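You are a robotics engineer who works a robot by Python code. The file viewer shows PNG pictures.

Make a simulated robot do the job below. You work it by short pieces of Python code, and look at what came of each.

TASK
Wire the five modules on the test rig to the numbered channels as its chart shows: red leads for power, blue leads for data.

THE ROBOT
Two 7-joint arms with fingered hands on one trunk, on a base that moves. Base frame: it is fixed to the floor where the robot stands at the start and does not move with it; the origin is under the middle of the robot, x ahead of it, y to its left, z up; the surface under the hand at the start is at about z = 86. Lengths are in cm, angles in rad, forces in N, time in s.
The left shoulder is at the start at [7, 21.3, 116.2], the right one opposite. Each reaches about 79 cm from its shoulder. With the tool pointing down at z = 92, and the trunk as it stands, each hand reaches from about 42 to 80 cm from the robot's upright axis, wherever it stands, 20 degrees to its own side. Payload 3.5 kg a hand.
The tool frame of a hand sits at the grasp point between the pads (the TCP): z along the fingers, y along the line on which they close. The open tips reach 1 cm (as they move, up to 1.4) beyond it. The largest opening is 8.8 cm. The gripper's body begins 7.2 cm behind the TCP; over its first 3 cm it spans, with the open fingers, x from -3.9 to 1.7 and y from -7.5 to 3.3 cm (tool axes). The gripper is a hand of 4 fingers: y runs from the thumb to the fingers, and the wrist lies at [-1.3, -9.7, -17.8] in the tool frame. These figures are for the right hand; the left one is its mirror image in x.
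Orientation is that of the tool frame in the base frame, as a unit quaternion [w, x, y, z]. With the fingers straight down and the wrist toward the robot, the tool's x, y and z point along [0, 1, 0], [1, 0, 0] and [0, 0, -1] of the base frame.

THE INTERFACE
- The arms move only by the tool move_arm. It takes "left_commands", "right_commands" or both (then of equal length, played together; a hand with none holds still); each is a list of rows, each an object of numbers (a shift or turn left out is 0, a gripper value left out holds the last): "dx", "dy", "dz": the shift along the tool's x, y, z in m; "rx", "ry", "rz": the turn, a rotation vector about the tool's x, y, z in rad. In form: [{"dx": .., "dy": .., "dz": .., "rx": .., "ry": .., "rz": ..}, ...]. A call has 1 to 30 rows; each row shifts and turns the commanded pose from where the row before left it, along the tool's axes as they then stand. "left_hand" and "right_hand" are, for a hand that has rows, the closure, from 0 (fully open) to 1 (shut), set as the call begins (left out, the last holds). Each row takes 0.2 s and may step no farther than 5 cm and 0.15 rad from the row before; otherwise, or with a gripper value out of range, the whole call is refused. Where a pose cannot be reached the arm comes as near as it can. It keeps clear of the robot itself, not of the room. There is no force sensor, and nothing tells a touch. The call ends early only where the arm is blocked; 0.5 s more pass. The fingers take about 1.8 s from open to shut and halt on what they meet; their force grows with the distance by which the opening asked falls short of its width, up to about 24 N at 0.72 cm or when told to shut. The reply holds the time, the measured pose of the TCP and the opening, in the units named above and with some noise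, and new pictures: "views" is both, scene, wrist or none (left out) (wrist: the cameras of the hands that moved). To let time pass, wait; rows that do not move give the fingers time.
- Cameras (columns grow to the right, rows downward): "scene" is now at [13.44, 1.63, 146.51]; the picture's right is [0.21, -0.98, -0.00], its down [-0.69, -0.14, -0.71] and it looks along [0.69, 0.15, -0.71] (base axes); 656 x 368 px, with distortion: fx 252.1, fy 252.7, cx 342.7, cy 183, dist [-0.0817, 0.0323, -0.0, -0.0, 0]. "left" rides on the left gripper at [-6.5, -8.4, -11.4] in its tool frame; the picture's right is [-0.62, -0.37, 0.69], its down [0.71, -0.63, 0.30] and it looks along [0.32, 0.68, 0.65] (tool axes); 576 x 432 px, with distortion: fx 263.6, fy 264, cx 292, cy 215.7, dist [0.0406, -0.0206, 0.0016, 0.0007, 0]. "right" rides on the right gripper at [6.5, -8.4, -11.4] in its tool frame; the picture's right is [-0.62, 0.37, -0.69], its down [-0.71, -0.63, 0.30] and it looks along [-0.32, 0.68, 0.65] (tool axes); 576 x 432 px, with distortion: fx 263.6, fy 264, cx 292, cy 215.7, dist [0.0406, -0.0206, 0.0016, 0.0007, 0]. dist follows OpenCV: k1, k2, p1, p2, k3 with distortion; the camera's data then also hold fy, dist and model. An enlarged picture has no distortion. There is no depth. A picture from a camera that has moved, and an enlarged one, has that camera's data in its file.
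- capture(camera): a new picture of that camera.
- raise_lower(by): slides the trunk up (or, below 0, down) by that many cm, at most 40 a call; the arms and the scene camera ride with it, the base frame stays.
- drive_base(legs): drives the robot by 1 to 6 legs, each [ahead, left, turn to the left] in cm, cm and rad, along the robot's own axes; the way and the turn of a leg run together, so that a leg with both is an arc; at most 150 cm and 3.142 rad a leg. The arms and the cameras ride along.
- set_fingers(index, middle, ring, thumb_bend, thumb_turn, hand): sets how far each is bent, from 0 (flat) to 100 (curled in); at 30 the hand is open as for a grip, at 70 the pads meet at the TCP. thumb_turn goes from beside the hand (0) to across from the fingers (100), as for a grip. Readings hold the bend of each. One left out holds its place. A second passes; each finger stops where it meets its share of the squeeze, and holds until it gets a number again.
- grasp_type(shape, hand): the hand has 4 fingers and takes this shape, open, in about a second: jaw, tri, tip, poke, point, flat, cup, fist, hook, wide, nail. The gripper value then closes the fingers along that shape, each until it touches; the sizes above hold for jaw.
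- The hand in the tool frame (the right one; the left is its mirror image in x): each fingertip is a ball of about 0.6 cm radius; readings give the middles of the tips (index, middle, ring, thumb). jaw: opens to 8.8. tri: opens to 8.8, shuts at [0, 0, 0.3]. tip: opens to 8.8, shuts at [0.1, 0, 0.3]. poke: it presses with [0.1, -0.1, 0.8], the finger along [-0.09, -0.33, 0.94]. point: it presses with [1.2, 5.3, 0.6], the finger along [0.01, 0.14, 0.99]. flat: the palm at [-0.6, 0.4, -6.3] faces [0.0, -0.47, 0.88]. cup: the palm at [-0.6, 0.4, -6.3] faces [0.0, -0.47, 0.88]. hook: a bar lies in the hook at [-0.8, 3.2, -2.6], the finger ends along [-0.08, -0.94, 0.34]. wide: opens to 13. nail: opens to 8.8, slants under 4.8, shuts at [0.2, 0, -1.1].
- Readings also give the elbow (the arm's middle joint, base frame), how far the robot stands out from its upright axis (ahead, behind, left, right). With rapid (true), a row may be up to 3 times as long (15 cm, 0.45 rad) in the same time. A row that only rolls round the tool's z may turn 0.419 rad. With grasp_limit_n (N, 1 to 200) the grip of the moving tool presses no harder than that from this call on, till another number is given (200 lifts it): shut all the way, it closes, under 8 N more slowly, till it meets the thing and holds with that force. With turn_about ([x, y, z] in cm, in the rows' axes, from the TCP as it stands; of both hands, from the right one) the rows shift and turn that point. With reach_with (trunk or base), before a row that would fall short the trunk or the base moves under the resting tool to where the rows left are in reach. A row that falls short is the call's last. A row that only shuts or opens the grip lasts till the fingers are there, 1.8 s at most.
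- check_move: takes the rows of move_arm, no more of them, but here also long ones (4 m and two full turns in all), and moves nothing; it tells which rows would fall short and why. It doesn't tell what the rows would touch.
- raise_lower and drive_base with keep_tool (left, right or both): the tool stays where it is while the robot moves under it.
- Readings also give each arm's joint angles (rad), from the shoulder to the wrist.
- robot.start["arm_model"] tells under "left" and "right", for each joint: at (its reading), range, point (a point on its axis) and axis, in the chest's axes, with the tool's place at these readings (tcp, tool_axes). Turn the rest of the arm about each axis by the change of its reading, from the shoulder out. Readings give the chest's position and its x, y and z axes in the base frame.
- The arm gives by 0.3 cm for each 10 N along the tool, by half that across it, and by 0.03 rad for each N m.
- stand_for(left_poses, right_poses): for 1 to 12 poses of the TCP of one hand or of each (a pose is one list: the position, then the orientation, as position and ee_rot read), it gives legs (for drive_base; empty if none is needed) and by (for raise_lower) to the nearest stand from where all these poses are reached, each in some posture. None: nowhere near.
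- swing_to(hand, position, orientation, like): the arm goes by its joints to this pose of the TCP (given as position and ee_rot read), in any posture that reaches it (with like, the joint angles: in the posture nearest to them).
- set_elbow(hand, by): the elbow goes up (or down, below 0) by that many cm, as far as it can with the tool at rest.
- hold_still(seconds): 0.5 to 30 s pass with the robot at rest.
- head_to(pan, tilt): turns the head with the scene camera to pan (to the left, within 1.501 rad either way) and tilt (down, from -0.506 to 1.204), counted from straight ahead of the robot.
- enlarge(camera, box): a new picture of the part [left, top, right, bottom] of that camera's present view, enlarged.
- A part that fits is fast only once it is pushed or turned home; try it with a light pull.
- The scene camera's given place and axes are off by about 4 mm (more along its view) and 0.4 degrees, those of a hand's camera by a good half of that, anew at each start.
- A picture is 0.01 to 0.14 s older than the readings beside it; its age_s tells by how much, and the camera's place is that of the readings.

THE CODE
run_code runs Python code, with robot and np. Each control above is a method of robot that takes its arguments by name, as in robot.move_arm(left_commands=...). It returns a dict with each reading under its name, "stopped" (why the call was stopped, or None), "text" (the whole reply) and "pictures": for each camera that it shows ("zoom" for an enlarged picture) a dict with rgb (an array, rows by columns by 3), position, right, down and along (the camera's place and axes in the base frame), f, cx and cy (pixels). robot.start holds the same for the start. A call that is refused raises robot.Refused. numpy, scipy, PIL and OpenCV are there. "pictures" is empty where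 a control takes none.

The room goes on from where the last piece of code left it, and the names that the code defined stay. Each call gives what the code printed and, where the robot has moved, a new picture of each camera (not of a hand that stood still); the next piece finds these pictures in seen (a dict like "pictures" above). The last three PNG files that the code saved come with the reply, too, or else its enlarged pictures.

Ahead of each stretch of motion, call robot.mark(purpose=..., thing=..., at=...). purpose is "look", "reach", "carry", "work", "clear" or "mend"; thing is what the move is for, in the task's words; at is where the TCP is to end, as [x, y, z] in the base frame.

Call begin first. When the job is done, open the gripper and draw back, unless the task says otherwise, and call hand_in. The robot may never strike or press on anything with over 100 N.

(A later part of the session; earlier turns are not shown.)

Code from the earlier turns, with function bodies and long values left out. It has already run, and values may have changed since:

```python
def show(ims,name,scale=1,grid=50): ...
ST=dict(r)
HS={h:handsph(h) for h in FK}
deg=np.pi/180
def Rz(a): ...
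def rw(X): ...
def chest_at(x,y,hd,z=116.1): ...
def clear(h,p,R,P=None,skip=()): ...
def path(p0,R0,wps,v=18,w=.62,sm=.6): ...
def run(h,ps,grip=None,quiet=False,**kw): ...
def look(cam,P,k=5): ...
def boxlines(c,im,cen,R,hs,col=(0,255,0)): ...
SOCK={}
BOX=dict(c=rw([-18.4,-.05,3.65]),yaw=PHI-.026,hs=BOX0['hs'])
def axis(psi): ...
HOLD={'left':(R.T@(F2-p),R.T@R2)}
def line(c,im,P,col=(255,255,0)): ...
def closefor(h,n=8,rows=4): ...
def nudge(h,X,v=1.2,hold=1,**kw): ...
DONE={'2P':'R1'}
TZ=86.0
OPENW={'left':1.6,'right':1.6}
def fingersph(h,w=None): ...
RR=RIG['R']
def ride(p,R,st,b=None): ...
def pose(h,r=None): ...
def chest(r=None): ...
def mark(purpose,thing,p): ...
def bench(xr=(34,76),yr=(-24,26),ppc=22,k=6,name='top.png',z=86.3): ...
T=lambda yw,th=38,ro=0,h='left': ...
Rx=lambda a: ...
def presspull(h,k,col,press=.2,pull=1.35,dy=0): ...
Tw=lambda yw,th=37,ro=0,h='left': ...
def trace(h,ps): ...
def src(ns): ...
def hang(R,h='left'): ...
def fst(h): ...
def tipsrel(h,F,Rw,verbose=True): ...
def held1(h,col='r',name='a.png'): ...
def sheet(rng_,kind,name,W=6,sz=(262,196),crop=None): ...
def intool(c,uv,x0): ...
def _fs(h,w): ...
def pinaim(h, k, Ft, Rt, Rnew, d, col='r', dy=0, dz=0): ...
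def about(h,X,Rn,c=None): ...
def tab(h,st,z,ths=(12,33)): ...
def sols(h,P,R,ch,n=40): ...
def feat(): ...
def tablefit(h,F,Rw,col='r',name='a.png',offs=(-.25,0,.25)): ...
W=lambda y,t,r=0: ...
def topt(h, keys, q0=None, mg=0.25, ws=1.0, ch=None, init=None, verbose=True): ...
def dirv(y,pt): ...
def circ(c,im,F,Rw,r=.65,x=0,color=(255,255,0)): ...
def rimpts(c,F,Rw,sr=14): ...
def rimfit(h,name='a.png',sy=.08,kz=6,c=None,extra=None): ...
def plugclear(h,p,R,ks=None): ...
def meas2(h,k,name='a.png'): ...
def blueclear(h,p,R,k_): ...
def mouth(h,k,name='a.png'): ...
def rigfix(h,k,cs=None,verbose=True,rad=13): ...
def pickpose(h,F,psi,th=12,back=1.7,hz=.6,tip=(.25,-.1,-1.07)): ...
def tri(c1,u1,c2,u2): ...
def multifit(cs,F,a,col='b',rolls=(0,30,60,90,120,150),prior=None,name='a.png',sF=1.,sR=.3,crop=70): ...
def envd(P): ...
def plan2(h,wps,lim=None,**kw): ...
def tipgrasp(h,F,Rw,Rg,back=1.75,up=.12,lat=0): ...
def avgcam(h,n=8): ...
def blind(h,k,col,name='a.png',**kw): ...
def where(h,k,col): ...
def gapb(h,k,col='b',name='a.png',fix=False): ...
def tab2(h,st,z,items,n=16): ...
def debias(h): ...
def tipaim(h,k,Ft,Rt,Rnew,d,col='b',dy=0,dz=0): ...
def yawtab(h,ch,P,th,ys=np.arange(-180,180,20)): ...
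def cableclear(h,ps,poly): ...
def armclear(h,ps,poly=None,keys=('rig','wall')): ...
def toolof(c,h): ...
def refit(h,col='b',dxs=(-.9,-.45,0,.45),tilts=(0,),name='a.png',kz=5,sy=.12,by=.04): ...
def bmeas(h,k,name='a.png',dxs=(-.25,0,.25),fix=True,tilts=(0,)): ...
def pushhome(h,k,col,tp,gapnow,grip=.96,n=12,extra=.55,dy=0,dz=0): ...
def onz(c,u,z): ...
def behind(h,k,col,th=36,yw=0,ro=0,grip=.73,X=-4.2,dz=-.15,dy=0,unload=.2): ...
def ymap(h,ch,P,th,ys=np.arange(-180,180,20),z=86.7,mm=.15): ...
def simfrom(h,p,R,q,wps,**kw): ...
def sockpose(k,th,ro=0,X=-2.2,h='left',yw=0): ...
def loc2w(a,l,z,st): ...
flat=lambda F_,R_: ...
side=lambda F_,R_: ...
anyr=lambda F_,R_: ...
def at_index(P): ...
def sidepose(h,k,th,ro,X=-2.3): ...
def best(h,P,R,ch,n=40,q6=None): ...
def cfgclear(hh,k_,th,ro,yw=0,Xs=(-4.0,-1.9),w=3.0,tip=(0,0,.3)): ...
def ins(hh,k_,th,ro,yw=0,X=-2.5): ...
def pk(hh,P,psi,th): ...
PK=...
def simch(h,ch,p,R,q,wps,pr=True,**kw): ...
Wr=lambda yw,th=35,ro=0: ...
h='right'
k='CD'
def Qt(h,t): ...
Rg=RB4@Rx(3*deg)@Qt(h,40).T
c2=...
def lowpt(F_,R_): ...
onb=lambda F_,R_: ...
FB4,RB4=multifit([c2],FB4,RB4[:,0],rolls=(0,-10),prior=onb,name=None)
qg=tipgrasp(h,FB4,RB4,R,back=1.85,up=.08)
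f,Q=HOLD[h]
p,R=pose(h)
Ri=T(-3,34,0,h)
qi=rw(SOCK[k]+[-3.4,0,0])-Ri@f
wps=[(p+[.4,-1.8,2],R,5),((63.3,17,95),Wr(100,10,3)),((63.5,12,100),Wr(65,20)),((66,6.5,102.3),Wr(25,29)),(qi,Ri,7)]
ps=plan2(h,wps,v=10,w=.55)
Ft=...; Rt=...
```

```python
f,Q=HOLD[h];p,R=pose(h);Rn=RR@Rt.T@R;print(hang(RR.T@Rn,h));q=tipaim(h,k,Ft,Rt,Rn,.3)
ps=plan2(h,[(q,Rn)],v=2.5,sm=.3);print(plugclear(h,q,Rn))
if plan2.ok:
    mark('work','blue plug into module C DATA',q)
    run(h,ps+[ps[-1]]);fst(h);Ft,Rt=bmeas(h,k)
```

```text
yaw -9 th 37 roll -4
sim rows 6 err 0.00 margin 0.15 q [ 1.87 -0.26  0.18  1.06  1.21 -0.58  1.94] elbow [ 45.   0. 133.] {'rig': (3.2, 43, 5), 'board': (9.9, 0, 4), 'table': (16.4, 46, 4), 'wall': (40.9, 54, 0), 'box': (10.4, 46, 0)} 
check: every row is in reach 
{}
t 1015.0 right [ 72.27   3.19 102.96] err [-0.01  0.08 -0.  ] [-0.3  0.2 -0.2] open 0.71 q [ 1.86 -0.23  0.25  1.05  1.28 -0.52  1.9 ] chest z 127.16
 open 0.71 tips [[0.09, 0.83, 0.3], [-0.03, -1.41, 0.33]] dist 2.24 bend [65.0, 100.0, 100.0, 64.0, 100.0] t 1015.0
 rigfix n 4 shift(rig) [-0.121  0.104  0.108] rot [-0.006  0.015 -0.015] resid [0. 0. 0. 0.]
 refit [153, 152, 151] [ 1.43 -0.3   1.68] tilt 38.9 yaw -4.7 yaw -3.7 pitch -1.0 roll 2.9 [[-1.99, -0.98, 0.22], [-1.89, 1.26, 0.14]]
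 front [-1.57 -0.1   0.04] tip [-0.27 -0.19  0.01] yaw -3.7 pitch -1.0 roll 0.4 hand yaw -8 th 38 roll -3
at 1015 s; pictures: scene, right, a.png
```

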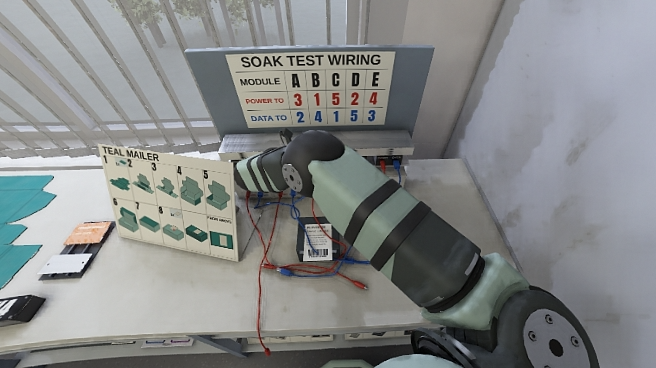

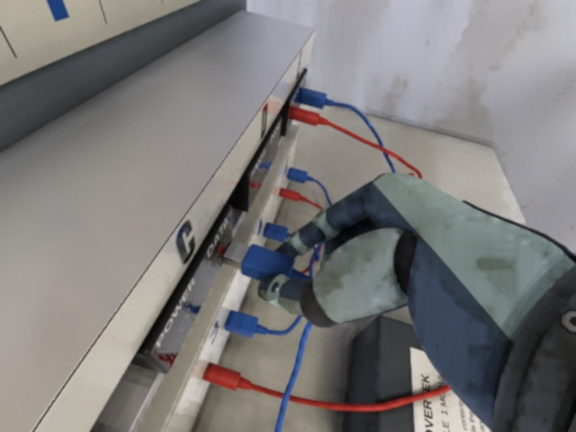

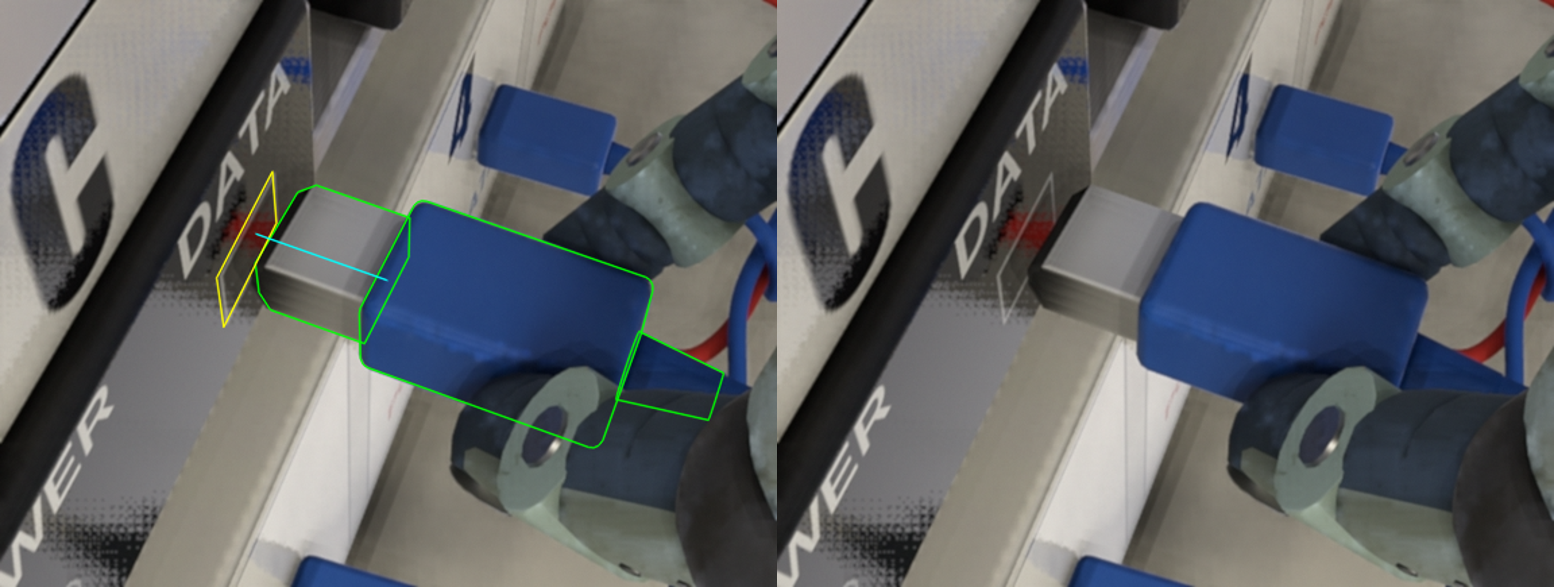

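```python
f,Q=HOLD[h];p,R=pose(h);Rn=Rz(3*deg)@R;q=tipaim(h,k,Ft,Rt,Rn,.15)
run(h,path(p,R,[(q,Rn)],v=1.2,sm=.2)+[(q,Rn)]);fst(h);Ft,Rt=bmeas(h,k)
```

```text
t 1015.7 right [ 72.51   3.2  102.91] err [ 0.12 -0.   -0.03] [ 0.1 -0.   0.4] open 0.71 q [ 1.89 -0.21  0.28  1.12  1.24 -0.46  1.92] chest z 127.16
 open 0.71 tips [[0.09, 0.83, 0.3], [-0.03, -1.41, 0.33]] dist 2.24 bend [65.0, 100.0, 100.0, 64.0, 100.0] t 1015.7
 rigfix n 4 shift(rig) [-0.065  0.035  0.025] rot [ 0.026  0.017 -0.148] resid [0. 0. 0. 0.]
 refit [155, 155, 153] [ 1.43 -0.31  1.67] tilt 38.8 yaw -4.8 yaw -0.7 pitch -1.0 roll 3.4 [[-1.99, -0.98, 0.22], [-1.88, 1.26, 0.14]]
 front [-1.43 -0.01  0.04] tip [-0.13 -0.03  0.02] yaw -0.9 pitch -1.0 roll 1.0 hand yaw -6 th 38 roll -4
at 1016 s; pictures: scene, a.png
```

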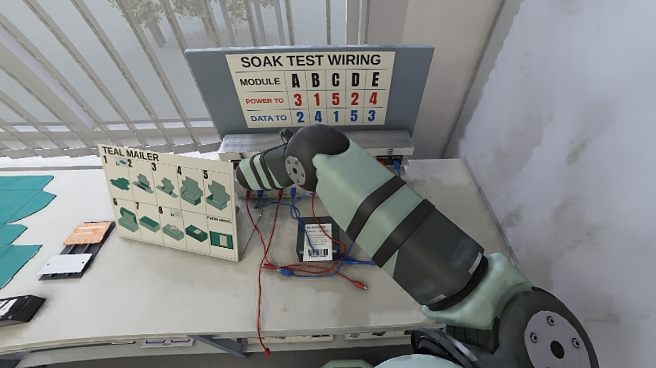

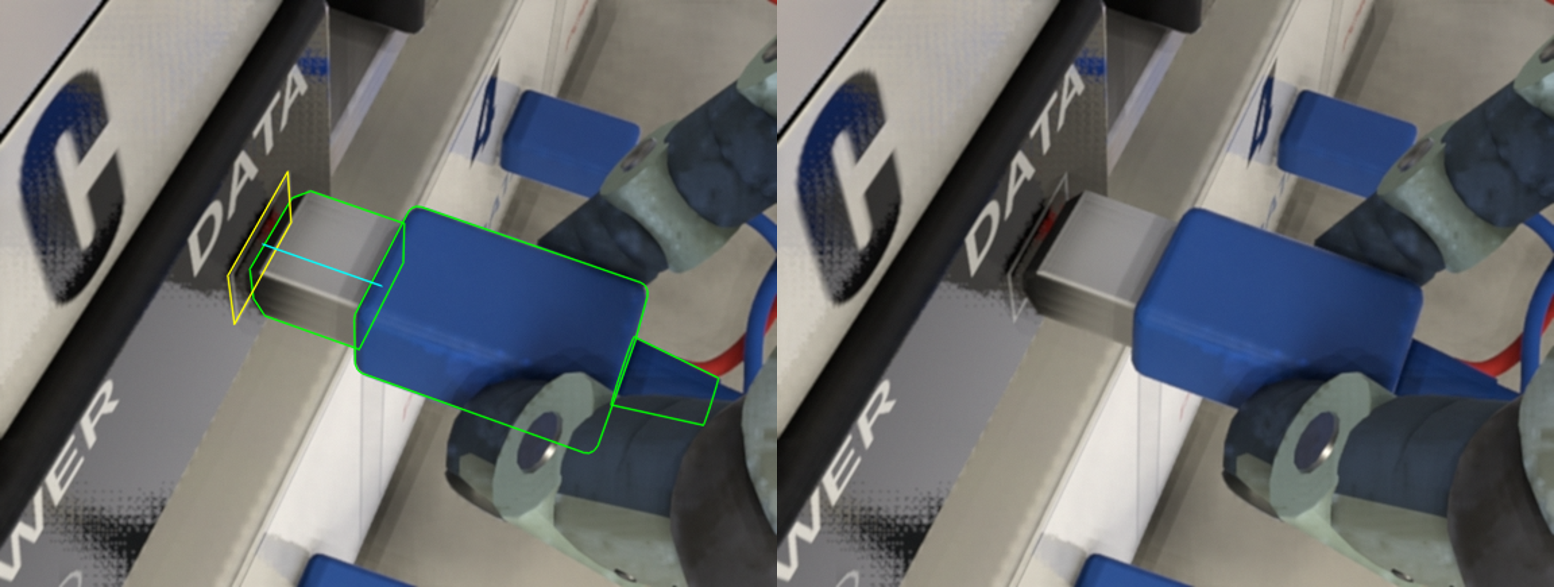

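```python
p,R=pose(h);q=p+RR@[1.15,0.01,-.02]
run(h,path(p,R,[(q,R)],v=1.2,sm=.2)+[(q,R)],grip=1.0,grasp_limit_n=14);fst(h)
F,Rw,tp=gapb(h,k,'b',fix=True)
```

```text
t 1017.3 right [ 73.45   3.23 102.92] err [-0.2  -0.1   0.03] [-0.  -0.3  0. ] open 0.64 q [ 1.86 -0.21  0.24  1.05  1.24 -0.49  1.87] chest z 127.15
 open 0.64 tips [[0.02, 0.96, 0.4], [-0.32, -1.18, 0.22]] dist 2.17 bend [64.0, 100.0, 100.0, 64.0, 100.0] t 1017.3
 GAP 0.67 [-0.11 -0.1 ] yaw 2.3 pitch -1.3 roll 0.1 edges 141 tips [[-2.43, -1.17, 0.03], [-2.6, 1.0, 0.1]] mid [-2.51 -0.09  0.06] open 0.64 hand yaw -6 th 37 roll -4 camX -3.5
at 1018 s; pictures: scene, right, a.png
```

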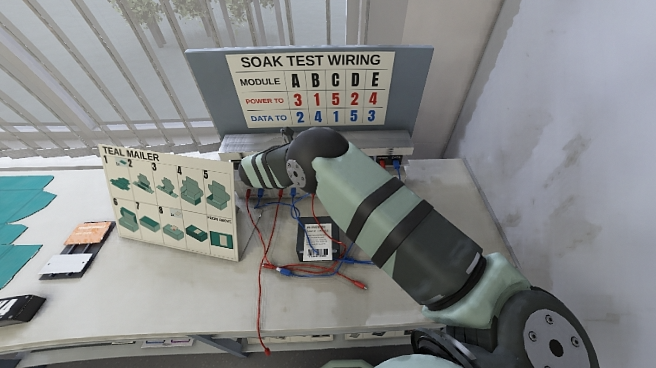

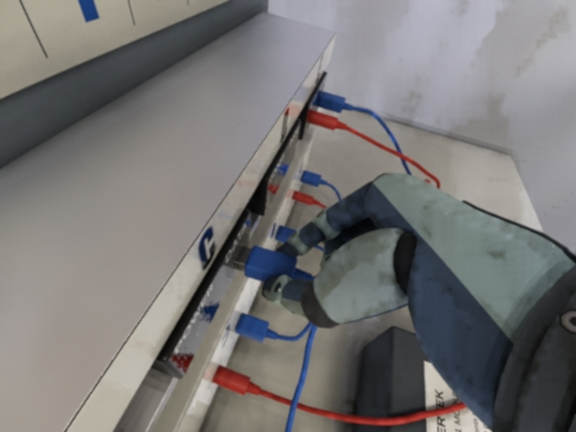

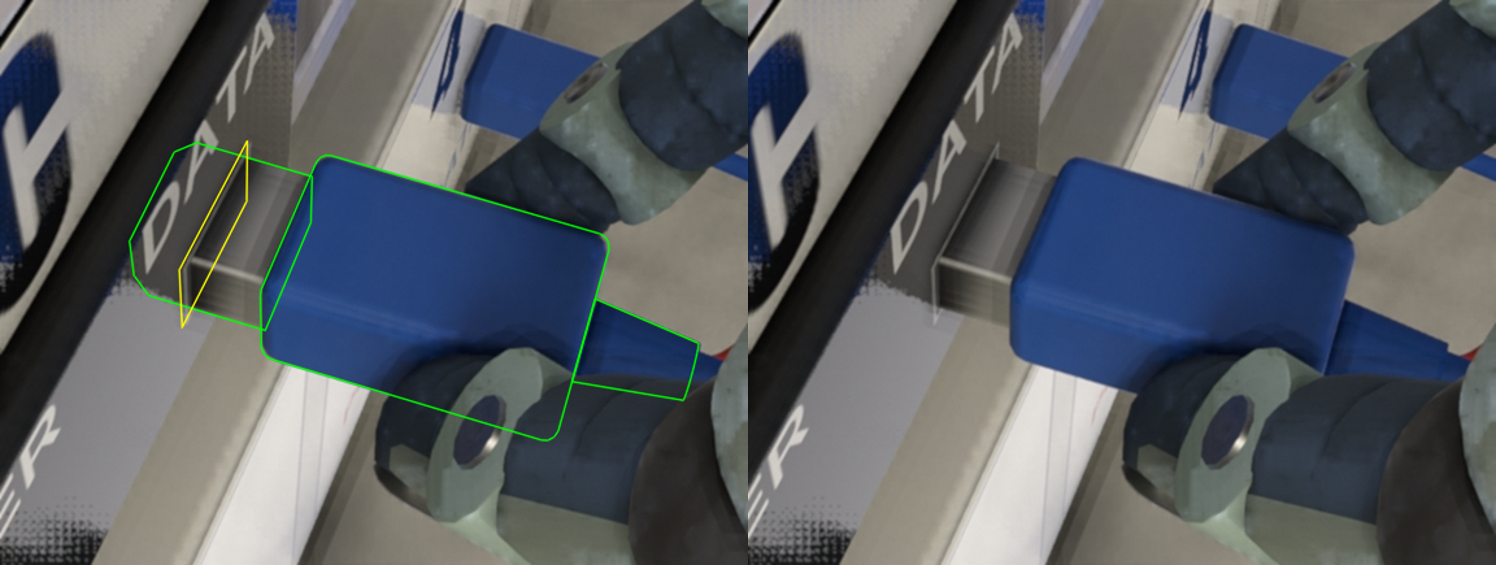

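```python
nudge(h,[.3,.1,0],v=.8);fst(h);F,Rw,tp=gapb(h,k,'b',fix=True)
```

```text
t 1018.5 right [ 73.65   3.19 102.87] err [-0.09 -0.17 -0.05] [-0.1  0.   0.1] open 0.66 q [ 1.86 -0.22  0.23  1.03  1.24 -0.5   1.86] chest z 127.17
 open 0.66 tips [[0.02, 0.96, 0.4], [-0.44, -1.17, 0.21]] dist 2.19 bend [64.0, 100.0, 100.0, 64.0, 100.0] t 1018.5
 GAP 0.57 [-0.14 -0.11] yaw 2.9 pitch -3.3 roll -0.3 edges 143 tips [[-2.21, -1.22, -0.03], [-2.46, 0.96, -0.02]] mid [-2.34 -0.13 -0.02] open 0.66 hand yaw -6 th 37 roll -4 camX -3.3
at 1019 s; pictures: scene, a.png
```

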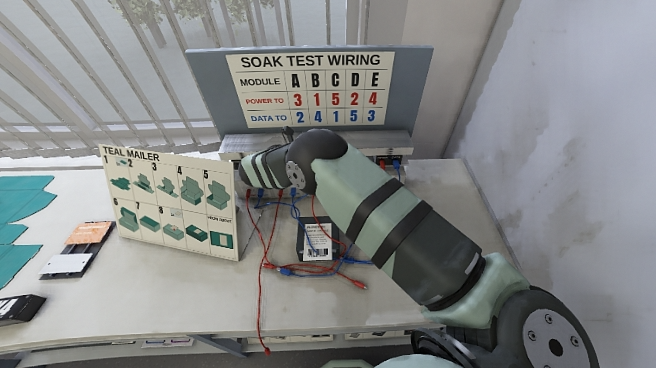

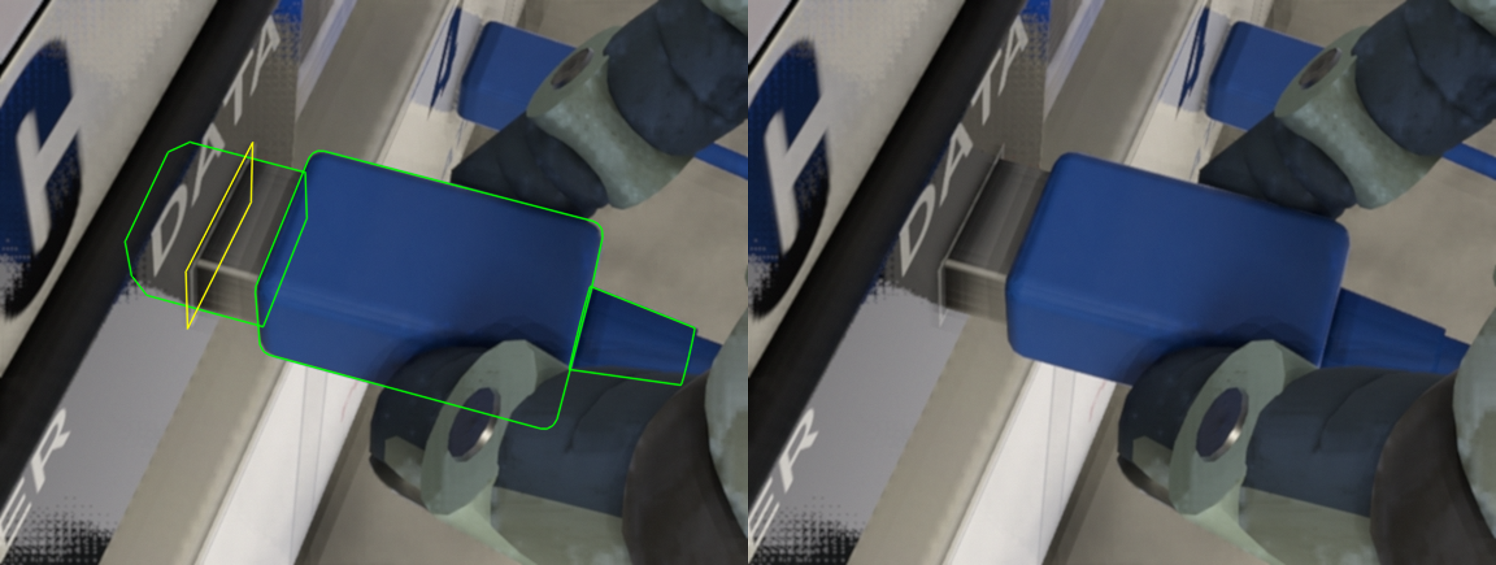

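```python
F,Rw,tp=behind(h,k,'b',th=33,yw=-3,dz=-.1,dy=-.05,unload=.25)
```

```text
{'rig': (4.0, 43), 'board': (10.2, 0), 'table': (16.6, 46), 'box': (10.7, 46)} {}
t 1020.9 right [ 72.04   3.4  102.84] err [0.37 0.31 0.04] [ 0.1  0.2 -0. ] open 2.51 q [ 1.89 -0.23  0.24  1.1   1.24 -0.52  1.8 ] chest z 127.0
 open 2.51 tips [[-0.06, 1.83, 0.5], [0.04, -1.88, 0.2]] dist 3.72 bend [58.0, 93.0, 95.0, 57.0, 100.0] t 1020.9
 GAP 0.57 [-0.07 -0.08] yaw -0.2 pitch -1.2 roll -0.0 edges 183 tips [[-3.84, -1.63, -0.06], [-3.73, 2.08, 0.25]] mid [-3.79  0.23  0.09] open 2.51 hand yaw -3 th 33 roll -0 camX -4.3
at 1021 s; pictures: scene, right, a.png
```

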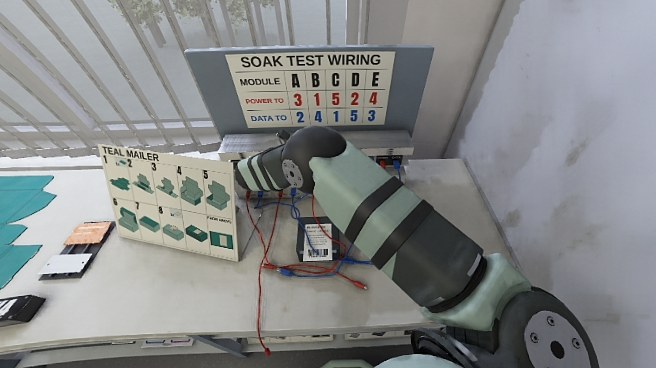

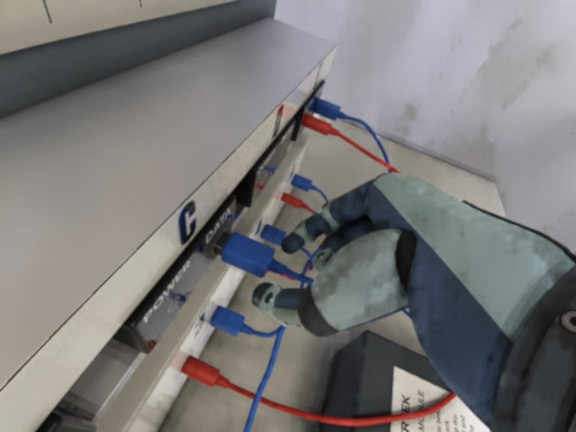

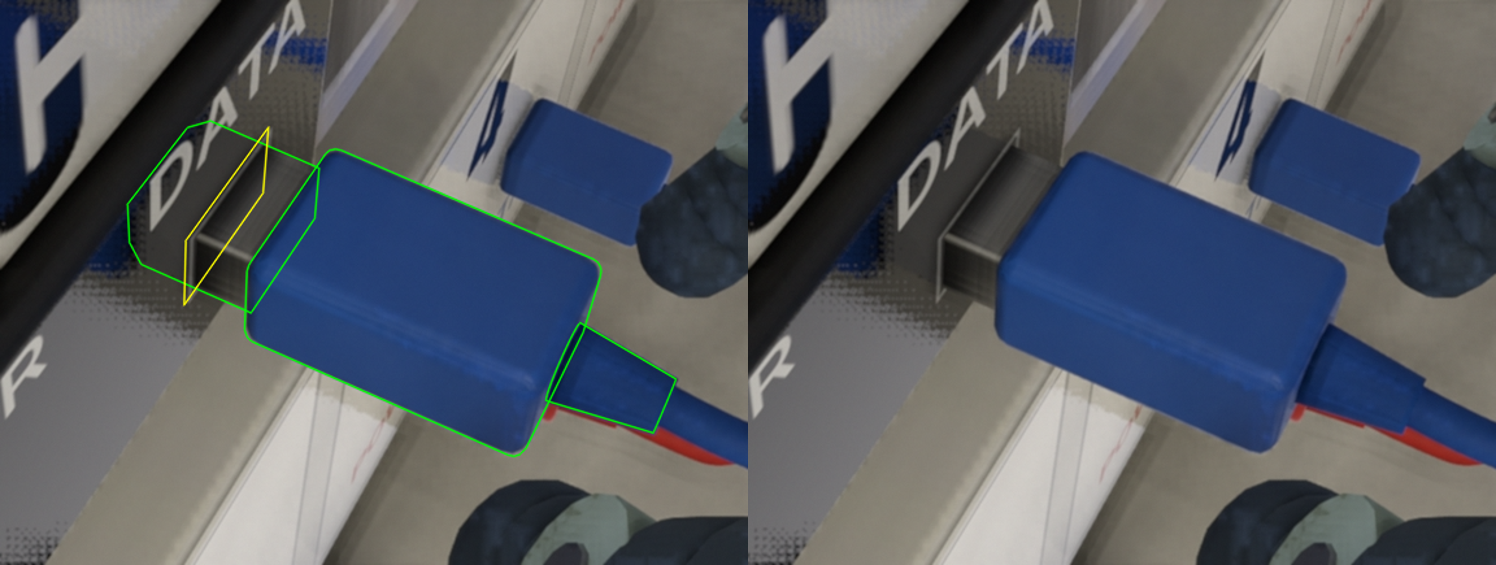

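```python
p,R=pose(h);a=p+RR@[-.2,-.25,-.02];b=a+RR@[1.4,0,0]
run(h,path(p,R,[(a,R)],v=1.5,sm=.1),quiet=True)
run(h,[(a,R)]*4+path(a,R,[(b,R)],v=1.3,sm=.2)+[(b,R)],grip=.96,grasp_limit_n=12);fst(h);F,Rw,tp=gapb(h,k,'b',fix=True)
```

```text
t 1024.4 right [ 72.81   3.25 102.8 ] err [-0.45 -0.02 -0.02] [-0.1 -0.3  0.1] open 0.32 q [ 1.85 -0.24  0.2   1.02  1.23 -0.56  1.75] chest z 127.17
 open 0.32 tips [[0.05, 0.8, 0.36], [-0.24, -0.92, 0.21]] dist 1.75 bend [67.0, 95.0, 97.0, 68.0, 100.0] t 1024.4
 GAP 0.01 [-0.08 -0.1 ] yaw 0.7 pitch -0.3 roll 0.1 edges 132 tips [[-3.04, -0.94, 0.06], [-3.27, 0.79, 0.03]] mid [-3.16 -0.08  0.04] open 0.32 hand yaw -3 th 33 roll -0 camX -3.4
at 1024 s; pictures: scene, right, a.png
```

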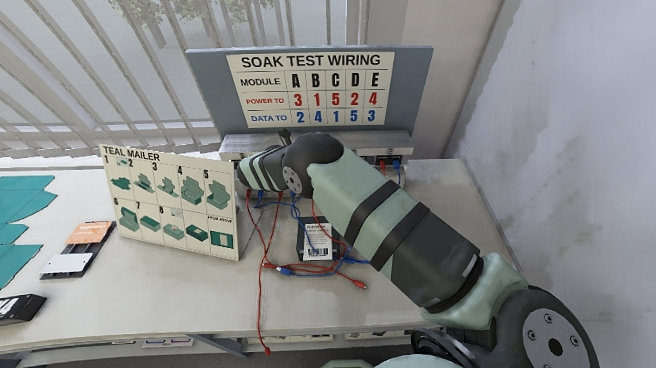

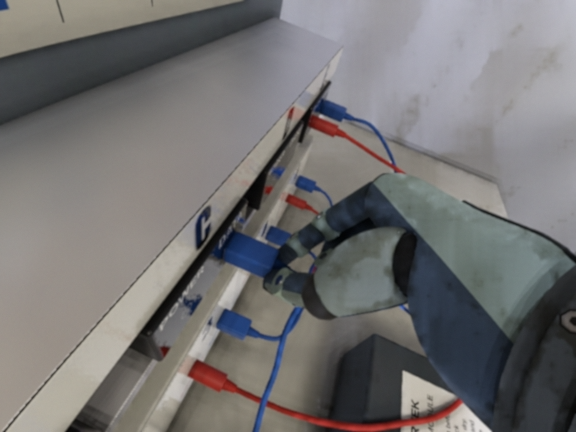

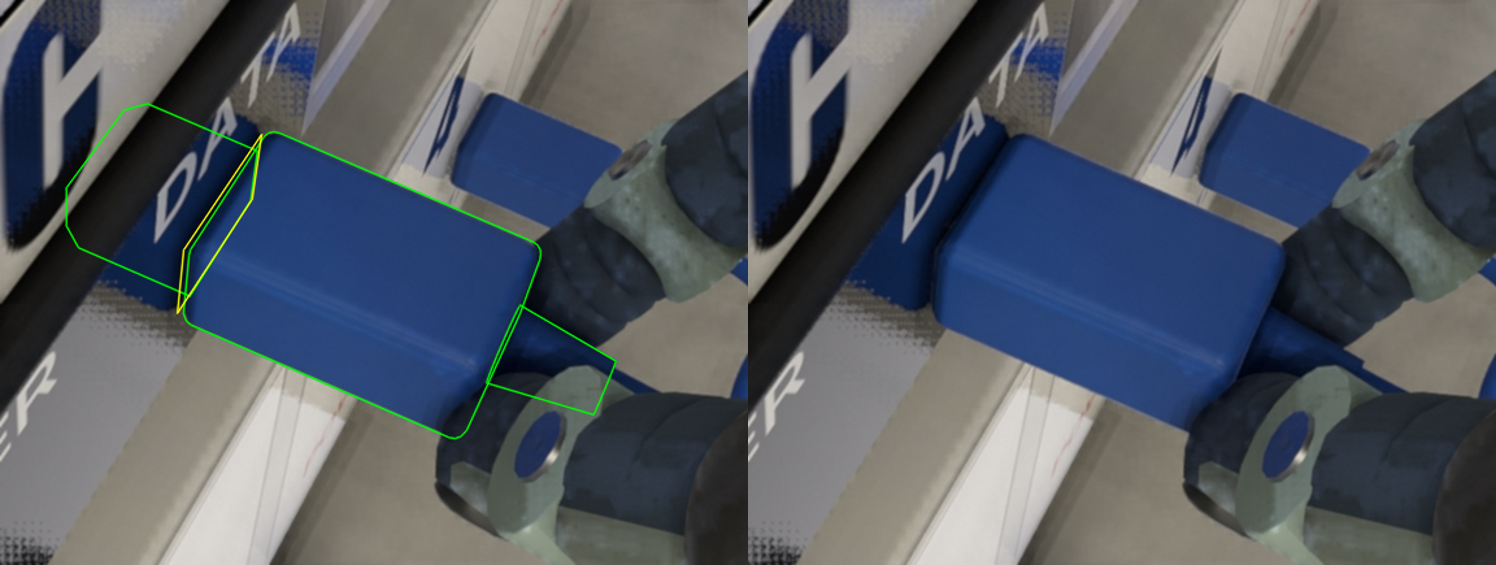

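```python
F,Rw,x=presspull(h,k,'b',press=.2,pull=1.5);fst(h)
cs=bench((28,80),(-26,34),ppc=16,name='top.png')
```

```text
t 1026.3 right [ 71.96   3.2  102.7 ] err [ 0.44  0.08 -0.1 ] [ 0.2  0.4 -0. ] open 0.28 q [ 1.88 -0.23  0.24  1.1   1.24 -0.51  1.8 ] chest z 127.23
 GAP -0.01 [-0.02 -0.03] yaw 0.4 pitch 0.6 roll -0.8 edges 136 tips [[-3.72, -0.65, -0.07], [-3.84, 0.92, -0.02]] mid [-3.78  0.14 -0.05] open 0.28
 open 0.28 tips [[0.18, 0.65, 0.39], [0.04, -0.91, 0.24]] dist 1.57 bend [67.0, 94.0, 96.0, 67.0, 100.0] t 1026.3
at 1026 s; pictures: scene, right, a.png, top.png
```

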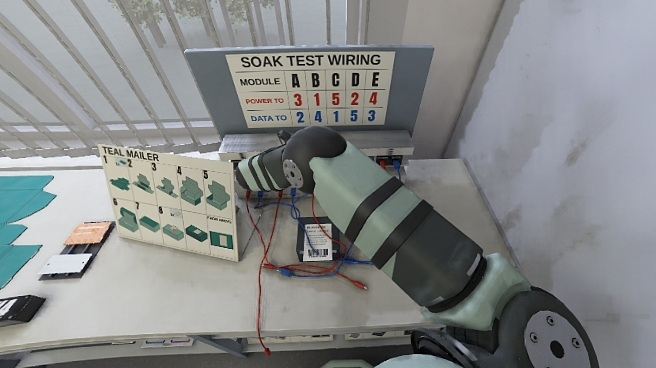

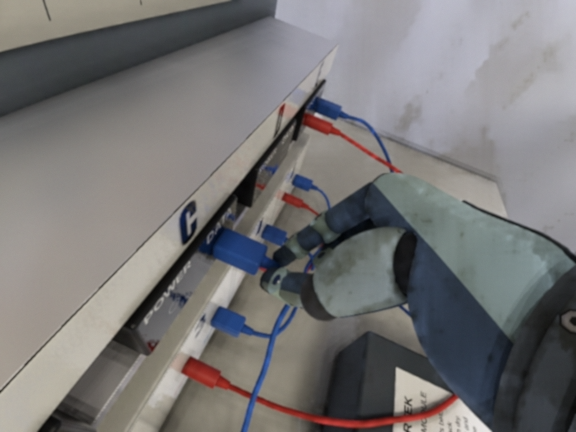

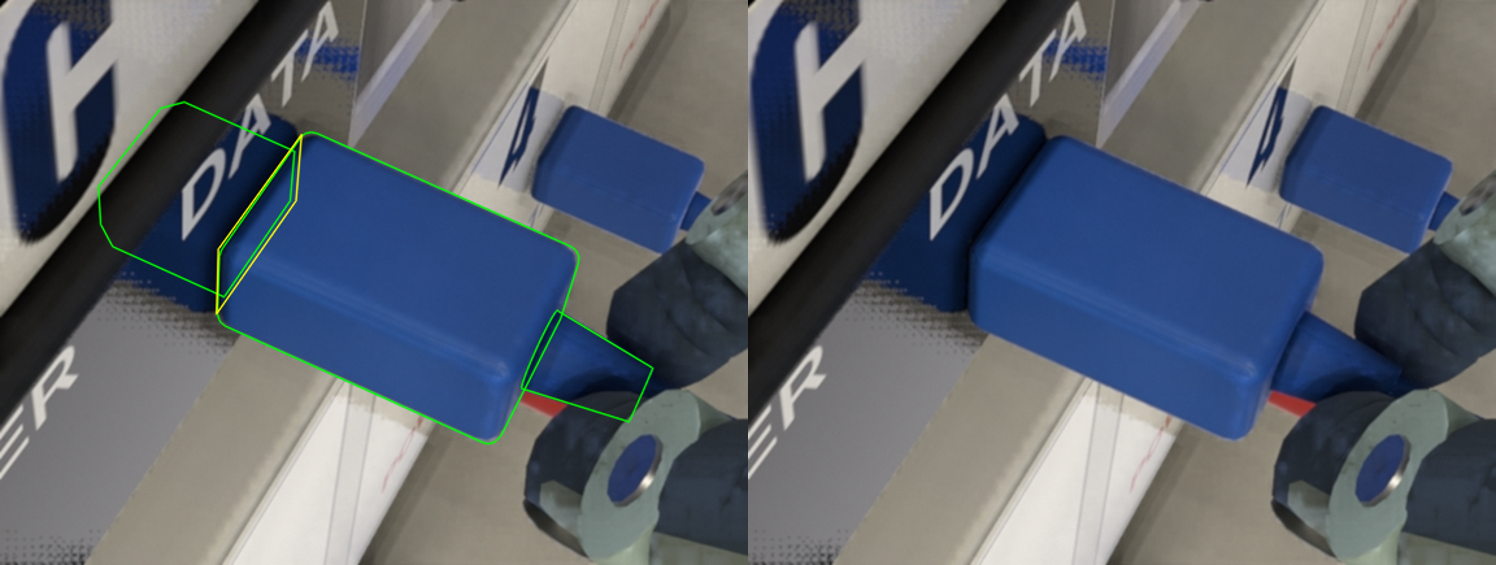

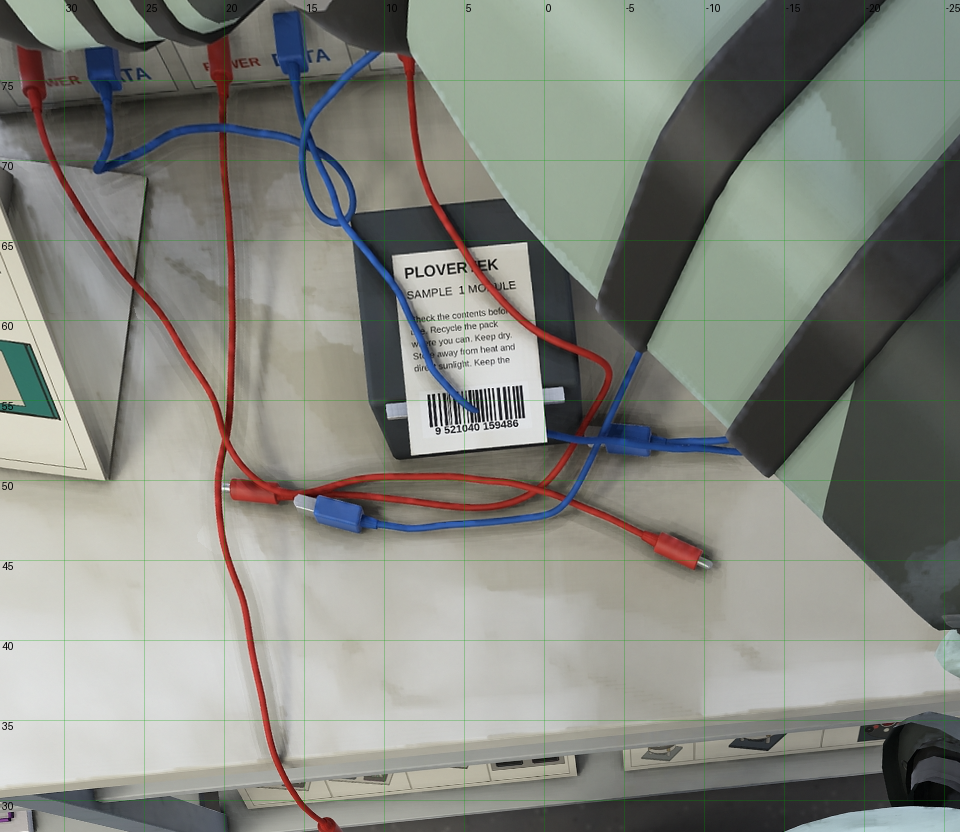

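```python
DONE['CD']='B4'
OPENW['left']=3.8
for st in ((8.4,-9,.35),(8.4,-9,.25),(8.4,-9,.15)):
    ch=chest_at(*st,127.2);pl,Rl=ride(*pose('left'),st);print(st,pl.round(1),hang(Rl,'left'))
    pp,Rp=pk('left',(53.66,-22.6),-79,37)
    ps_,q1=simch('left',ch,pl,Rl,np.array(ST['left_joint angles']),[((42,15,106),Tw(10,10)),((51,-10,99),Tw(-55,28)),(pp+[0,0,4],Rp),(pp,Rp)],v=25,w=.8)
    pi_,Ri_=ins('left','AD',35,0,X=-4.5)
    ps_,q2=simch('left',ch,pp,Rp,q1,[(pp+[0,1,5],Rp),((55,-10,98),Tw(-50,33)),((59,6,102),Tw(-15,33)),((65,19,103),Tw(3,35)),(pi_,Ri_),ins('left','AD',35,0,X=-2)],v=20)
    it={n:pk('right',*PK[n]) for n in ('P4','B1b','R2b')};it.update(DDr=ins('right','DD',42,90),BDr=ins('right','BD',42,90),DD0=ins('right','DD',33,0),box1=(np.array([50.5,3.8,90]),Wr(15,15)),box2=(np.array([58,3.8,90]),Wr(15,15)))
    tab2('right',st,127.2,it)
    it={n:pk('left',*PK[n]) for n in ('R3a','R2b','R4a')};it.update({k_:ins('left',k_,28,0) for k_ in ('AP','BP','CP','DP','BD','DD')});tab2('left',st,127.2,it)
```

```text
(8.4, -9, 0.35) [ 21.5  41.9 110.2] yaw 59 th 4 roll 0
0.24/3 0.20/3 0.15/3 0.13/3 0.14/3 0.19/3 0.27/3 0.20/1 0.13/1 0.08/1 0.03/1 0.01/1 0.01/1! 0.01/1! 0.01/1! 0.01/1 0.07/1 0.11/1 0.10/1 0.09/1 0.10/1 [ 1.22 -0.3   1.01  1.3   0.25  0.74 -0.26] {'rig': 20.6, 'board': 18.4, 'table': 0.4, 'wall': 33.6, 'box': 6.5}
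0.13/1 0.17/1 0.22/1 0.27/1 0.30/1 0.31/1 0.30/1 0.30/1 0.28/5 0.22/5 0.16/5 0.13/5 0.13/5 0.15/5 0.19/5 0.24/5 0.32/5 0.35/2 0.36/2 0.37/2 [ 1.1   0.07  2.2   0.96  0.23  1.5  -0.74] {'rig': 1.9, 'board': 0.6, 'table': 0.7, 'wall': 33.7, 'box': 5.2}
right (8.4, -9, 0.35) 127.2 P4(0.46) B1b(0.58) R2b(0.32) DDr(0.85) BDr(0.82) DD0(0.19) box1(-1.00) box2(-1.00)
left (8.4, -9, 0.35) 127.2 R3a(0.64) R2b(-1.00) R4a(-1.00) AP(0.38) BP(0.21) CP(-1.00) DP(-1.00) BD(0.11) DD(-1.00)
(8.4, -9, 0.25) [ 26.5  40.3 110.2] yaw 53 th 4 roll 0
0.24/3 0.20/3 0.14/3 0.12/3 0.14/3 0.19/3 0.26/3 0.20/1 0.15/1 0.09/1 0.04/1 0.01/1 0.01/1 0.01/1 0.01/1 0.09/1 0.14/1 0.14/1 0.13/1 0.15/1 [ 1.32 -0.25  0.93  1.4   0.27  0.79 -0.06] {'rig': 20.6, 'board': 18.3, 'table': 0.4, 'wall': 33.6, 'box': 6.5}
0.17/1 0.22/1 0.28/1 0.33/1 0.36/1 0.20/4 0.24/4 0.30/5 0.23/5 0.17/5 0.11/5 0.08/5 0.08/5 0.10/5 0.13/5 0.18/5 0.26/5 0.31/2 0.31/2 0.32/2 [ 1.01  0.23  2.25  1.15  0.06  1.59 -0.89] {'rig': 1.9, 'board': 0.6, 'table': 0.7, 'wall': 33.7, 'box': 5.2}
right (8.4, -9, 0.25) 127.2 P4(0.51) B1b(0.55) R2b(0.23) DDr(0.95) BDr(0.65) DD0(0.08) box1(-1.00) box2(-1.00)
left (8.4, -9, 0.25) 127.2 R3a(0.65) R2b(-1.00) R4a(-1.00) AP(0.28) BP(0.22) CP(0.11) DP(-1.00) BD(0.30) DD(-1.00)
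(8.4, -9, 0.15) [ 31.3  38.3 110.2] yaw 47 th 4 roll 0
0.24/3 0.20/3 0.14/3 0.11/3 0.11/3 0.15/3 0.20/3 0.22/3 0.18/1 0.13/1 0.08/1 0.04/1 0.01/1 0.01/1 0.05/1 0.13/1 0.19/1 0.17/1 0.17/1 0.19/1 [ 1.4  -0.21  0.85  1.49  0.31  0.84  0.13] {'rig': 20.6, 'board': 18.3, 'table': 0.4, 'wall': 33.6, 'box': 6.6}
0.22/1 0.27/1 0.33/1 0.39/1 0.39/4 0.03/4 0.05/4 0.12/4 0.14/4 0.13/4 0.14/4 0.16/4 0.20/4 0.23/4 0.27/4 0.31/4 0.36/4 0.39/1 0.38/1 0.37/1 [ 1.88 -0.03  0.44  1.12  1.04  0.02  1.35] {'rig': 1.9, 'board': 0.6, 'table': 0.7, 'wall': 33.7, 'box': 5.2}
right (8.4, -9, 0.15) 127.2 P4(0.57) B1b(0.45) R2b(0.11) DDr(1.05) BDr(0.48) DD0(0.16) box1(-1.00) box2(0.05)
left (8.4, -9, 0.15) 127.2 R3a(0.59) R2b(0.19) R4a(-1.00) AP(0.43) BP(0.22) CP(0.22) DP(-1.00) BD(0.21) DD(-1.00)
at 1026 s; pictures: none, as the robot has not moved
```

```python
p,R=pose(h);OPENW[h]=1.2
for yw in (6,20,35,50):
    print(yw,[(th,[round(float(best(h,np.array([x_,3.6,89.6]),Wr(yw,th),chest())[0]),2) for x_ in (50.3,58.8)]) for th in (10,15,20)])
Rb=Wr(25,15);a=np.array([50.2,3.6,89.8])
wps=[(p+RR@[-2.5,0,2],R,6),((60,3.6,103),Wr(15,20)),((51,3.6,97),Rb),(a,Rb,8)]
ps=plan2(h,wps,v=16);trace(h,ps)
for x_ in (51,51.3,51.6): print(x_,clear(h,np.array([x_,3.6,89.8]),Rb))
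```

```text
6 [(10, [0.14, 0.16]), (15, [0.11, 0.16]), (20, [0.08, 0.15])]
20 [(10, [0.15, 0.22]), (15, [0.12, 0.21]), (20, [0.1, 0.2])]
35 [(10, [0.15, 0.28]), (15, [0.15, 0.28]), (20, [0.12, 0.26])]
50 [(10, [0.18, 0.33]), (15, [0.17, 0.34]), (20, [0.15, 0.33])]
sim rows 17 err 0.00 margin 0.11 q [ 1.79 -0.29  0.61  1.7   1.22 -0.2   2.08] elbow [ 43.   2. 131.] {'rig': (3.8, 43, 0), 'board': (10.1, 0, 0), 'table': (3.9, 43, 16), 'wall': (40.4, 54, 6), 'box': (-0.9, 45, 13)} 
check: every row is in reach | TOO CLOSE: ['box']
0.16/1 0.16/1 0.16/1 0.16/1 0.17/1 0.18/1 0.19/1 0.19/1 0.18/1 0.16/1 0.14/1 0.13/1 0.12/1 0.11/1 0.11/1 0.11/1 0.11/1
51 {'rig': (22.1, 36), 'board': (12.3, 36), 'table': (3.9, 43), 'wall': (56.0, 46), 'box': (-0.9, 35)}
51.3 {'rig': (21.8, 36), 'board': (12.1, 36), 'table': (3.9, 43), 'wall': (56.0, 46), 'box': (-0.9, 35)}
51.6 {'rig': (21.5, 36), 'board': (12.0, 36), 'table': (3.9, 43), 'wall': (56.0, 46), 'box': (-0.9, 35)}
at 1026 s; pictures: scene
```

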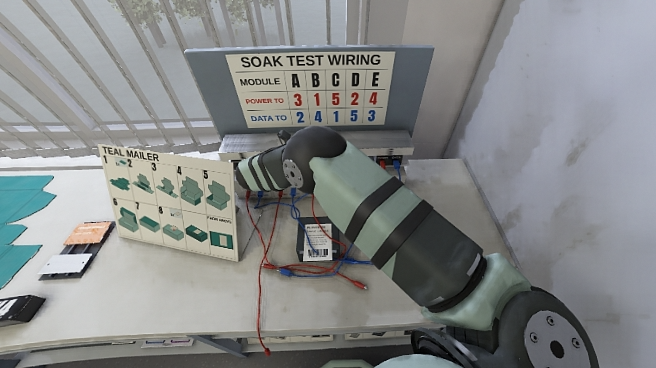

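```python
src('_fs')
S=np.r_[HS[h],fingersph(h,1.2)]
for yw in (0,6,12):
  for th in (10,15,20,25):
    R_=Wr(yw,th);Wp=S[:,:3]@R_.T+[0,0,90.2];n=axis(BOX['yaw']);dz=np.maximum(Wp[:,2]-93.4,0);ok=dz<S[:,3]
    fr=np.where(ok,Wp@n+np.sqrt(np.maximum(S[:,3]**2-dz**2,0)),-9);i=np.argsort(-fr)[:3]
    print(yw,th,[(int(j),round(float(fr[j]),2),Wp[j].round(1).tolist()) for j in i],round(float(best(h,np.array([50.6,3.6,90.2]),R_,chest())[0]),2))
```

```text
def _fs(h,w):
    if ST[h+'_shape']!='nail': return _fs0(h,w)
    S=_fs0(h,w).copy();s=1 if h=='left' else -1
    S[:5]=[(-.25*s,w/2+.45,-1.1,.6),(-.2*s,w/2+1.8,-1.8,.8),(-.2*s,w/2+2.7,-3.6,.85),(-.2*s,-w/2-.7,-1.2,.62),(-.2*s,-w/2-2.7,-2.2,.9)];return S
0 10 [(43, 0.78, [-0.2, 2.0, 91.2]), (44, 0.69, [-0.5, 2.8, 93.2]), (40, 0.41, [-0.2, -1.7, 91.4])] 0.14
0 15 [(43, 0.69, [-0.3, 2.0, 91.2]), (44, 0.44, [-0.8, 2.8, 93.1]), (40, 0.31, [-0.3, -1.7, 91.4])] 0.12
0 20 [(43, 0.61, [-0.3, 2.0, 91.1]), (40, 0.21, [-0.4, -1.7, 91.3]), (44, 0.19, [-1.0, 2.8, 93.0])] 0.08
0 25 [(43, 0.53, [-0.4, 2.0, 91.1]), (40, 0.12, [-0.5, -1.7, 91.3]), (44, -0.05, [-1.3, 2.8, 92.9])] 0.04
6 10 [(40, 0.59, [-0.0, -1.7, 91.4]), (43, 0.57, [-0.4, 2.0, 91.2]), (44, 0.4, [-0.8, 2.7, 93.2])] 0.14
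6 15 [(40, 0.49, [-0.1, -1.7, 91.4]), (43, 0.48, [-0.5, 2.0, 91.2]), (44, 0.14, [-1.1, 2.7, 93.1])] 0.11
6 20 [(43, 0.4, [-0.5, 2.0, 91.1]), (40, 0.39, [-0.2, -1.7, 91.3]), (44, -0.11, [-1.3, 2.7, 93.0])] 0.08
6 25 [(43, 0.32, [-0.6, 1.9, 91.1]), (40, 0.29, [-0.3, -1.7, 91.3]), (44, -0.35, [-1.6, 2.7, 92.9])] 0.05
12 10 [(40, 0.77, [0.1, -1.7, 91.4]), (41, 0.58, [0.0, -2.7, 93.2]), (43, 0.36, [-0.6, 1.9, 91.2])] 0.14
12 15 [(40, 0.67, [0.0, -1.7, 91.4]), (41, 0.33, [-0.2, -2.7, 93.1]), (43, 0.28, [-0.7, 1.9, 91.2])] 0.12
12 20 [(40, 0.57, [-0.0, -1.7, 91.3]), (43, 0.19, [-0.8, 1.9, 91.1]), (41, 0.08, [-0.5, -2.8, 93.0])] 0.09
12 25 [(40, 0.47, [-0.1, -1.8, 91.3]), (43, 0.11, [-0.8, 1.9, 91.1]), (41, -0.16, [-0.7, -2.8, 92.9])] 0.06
at 1026 s; pictures: none, as the robot has not moved
```

```python
p,R=pose(h);OPENW[h]=3.8
Rb=Wr(5,11);a=np.array([50.4,3.6,90.2])
wps=[(p+RR@[-2.5,0,2],R,6),((60,3.6,103),Wr(8,18)),((50.3,3.6,99),Rb),(a,Rb,10)]
ps=plan2(h,wps,v=16);trace(h,ps)
if plan2.ok:
    mark('clear','blue plug in module C DATA',wps[0][0]);ps=[(p,R)]*3+ps
    run(h,ps[:8],grip=.72,grasp_limit_n=10,quiet=True)
    mark('reach','black box that was moved aside',a);run(h,ps[8:])
    cs=bench((40,80),(-26,26),ppc=18,name='top.png')
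```

```text
sim rows 17 err 0.00 margin 0.12 q [ 1.79 -0.28  0.56  1.5   1.18 -0.53  2.13] elbow [ 43.   2. 131.] {'rig': (3.7, 43, 0), 'board': (10.1, 0, 0), 'table': (4.3, 43, 16), 'wall': (40.7, 54, 6), 'box': (-1.0, 47, 14)} 
check: every row is in reach | TOO CLOSE: ['box']
0.16/1 0.16/1 0.16/1 0.16/1 0.16/1 0.17/1 0.17/1 0.17/1 0.16/1 0.16/1 0.15/1 0.14/1 0.13/1 0.12/1 0.12/1 0.12/1 0.12/1
at 1026 s; pictures: scene
```

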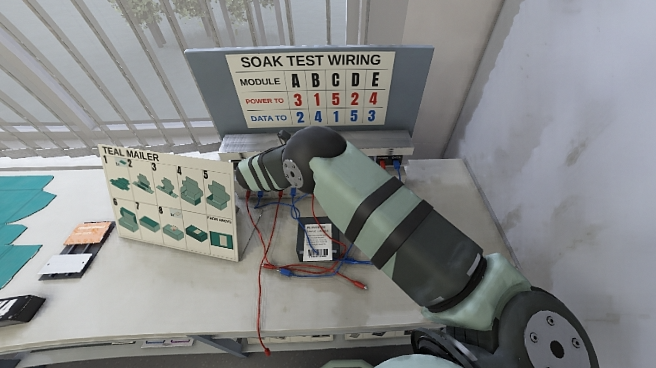

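```python
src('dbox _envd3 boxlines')
S=np.r_[HS[h],fingersph(h)];print(len(S),S[40:].round(2))
p_,R_=ps[14];print(p_,(S[47,:3]@R_.T+p_))
c=look('scene',[BOX['c']],4);im=c['rgb'].copy()
try:
    for L in boxlines(BOX): line(c,im,np.array(L))
except Exception as e: print(e)
show([im],'a.png',scale=2)
```

```text
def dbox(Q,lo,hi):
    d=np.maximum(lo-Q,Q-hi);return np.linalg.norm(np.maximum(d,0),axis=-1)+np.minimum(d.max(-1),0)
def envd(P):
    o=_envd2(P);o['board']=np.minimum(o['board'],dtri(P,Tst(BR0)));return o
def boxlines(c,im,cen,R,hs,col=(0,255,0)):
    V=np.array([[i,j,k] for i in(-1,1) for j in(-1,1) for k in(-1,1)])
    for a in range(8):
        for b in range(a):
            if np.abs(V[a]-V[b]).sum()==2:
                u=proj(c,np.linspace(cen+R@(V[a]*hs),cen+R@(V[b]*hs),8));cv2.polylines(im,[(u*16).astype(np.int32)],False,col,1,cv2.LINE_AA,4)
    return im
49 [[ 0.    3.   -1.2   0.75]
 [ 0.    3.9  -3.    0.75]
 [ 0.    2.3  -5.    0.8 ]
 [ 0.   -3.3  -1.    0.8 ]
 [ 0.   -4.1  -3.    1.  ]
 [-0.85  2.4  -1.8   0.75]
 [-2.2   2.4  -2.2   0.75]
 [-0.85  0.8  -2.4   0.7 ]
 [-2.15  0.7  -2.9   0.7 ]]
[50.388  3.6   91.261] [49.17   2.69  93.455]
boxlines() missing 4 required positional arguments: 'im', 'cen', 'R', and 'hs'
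at 1026 s; pictures: a.png
```

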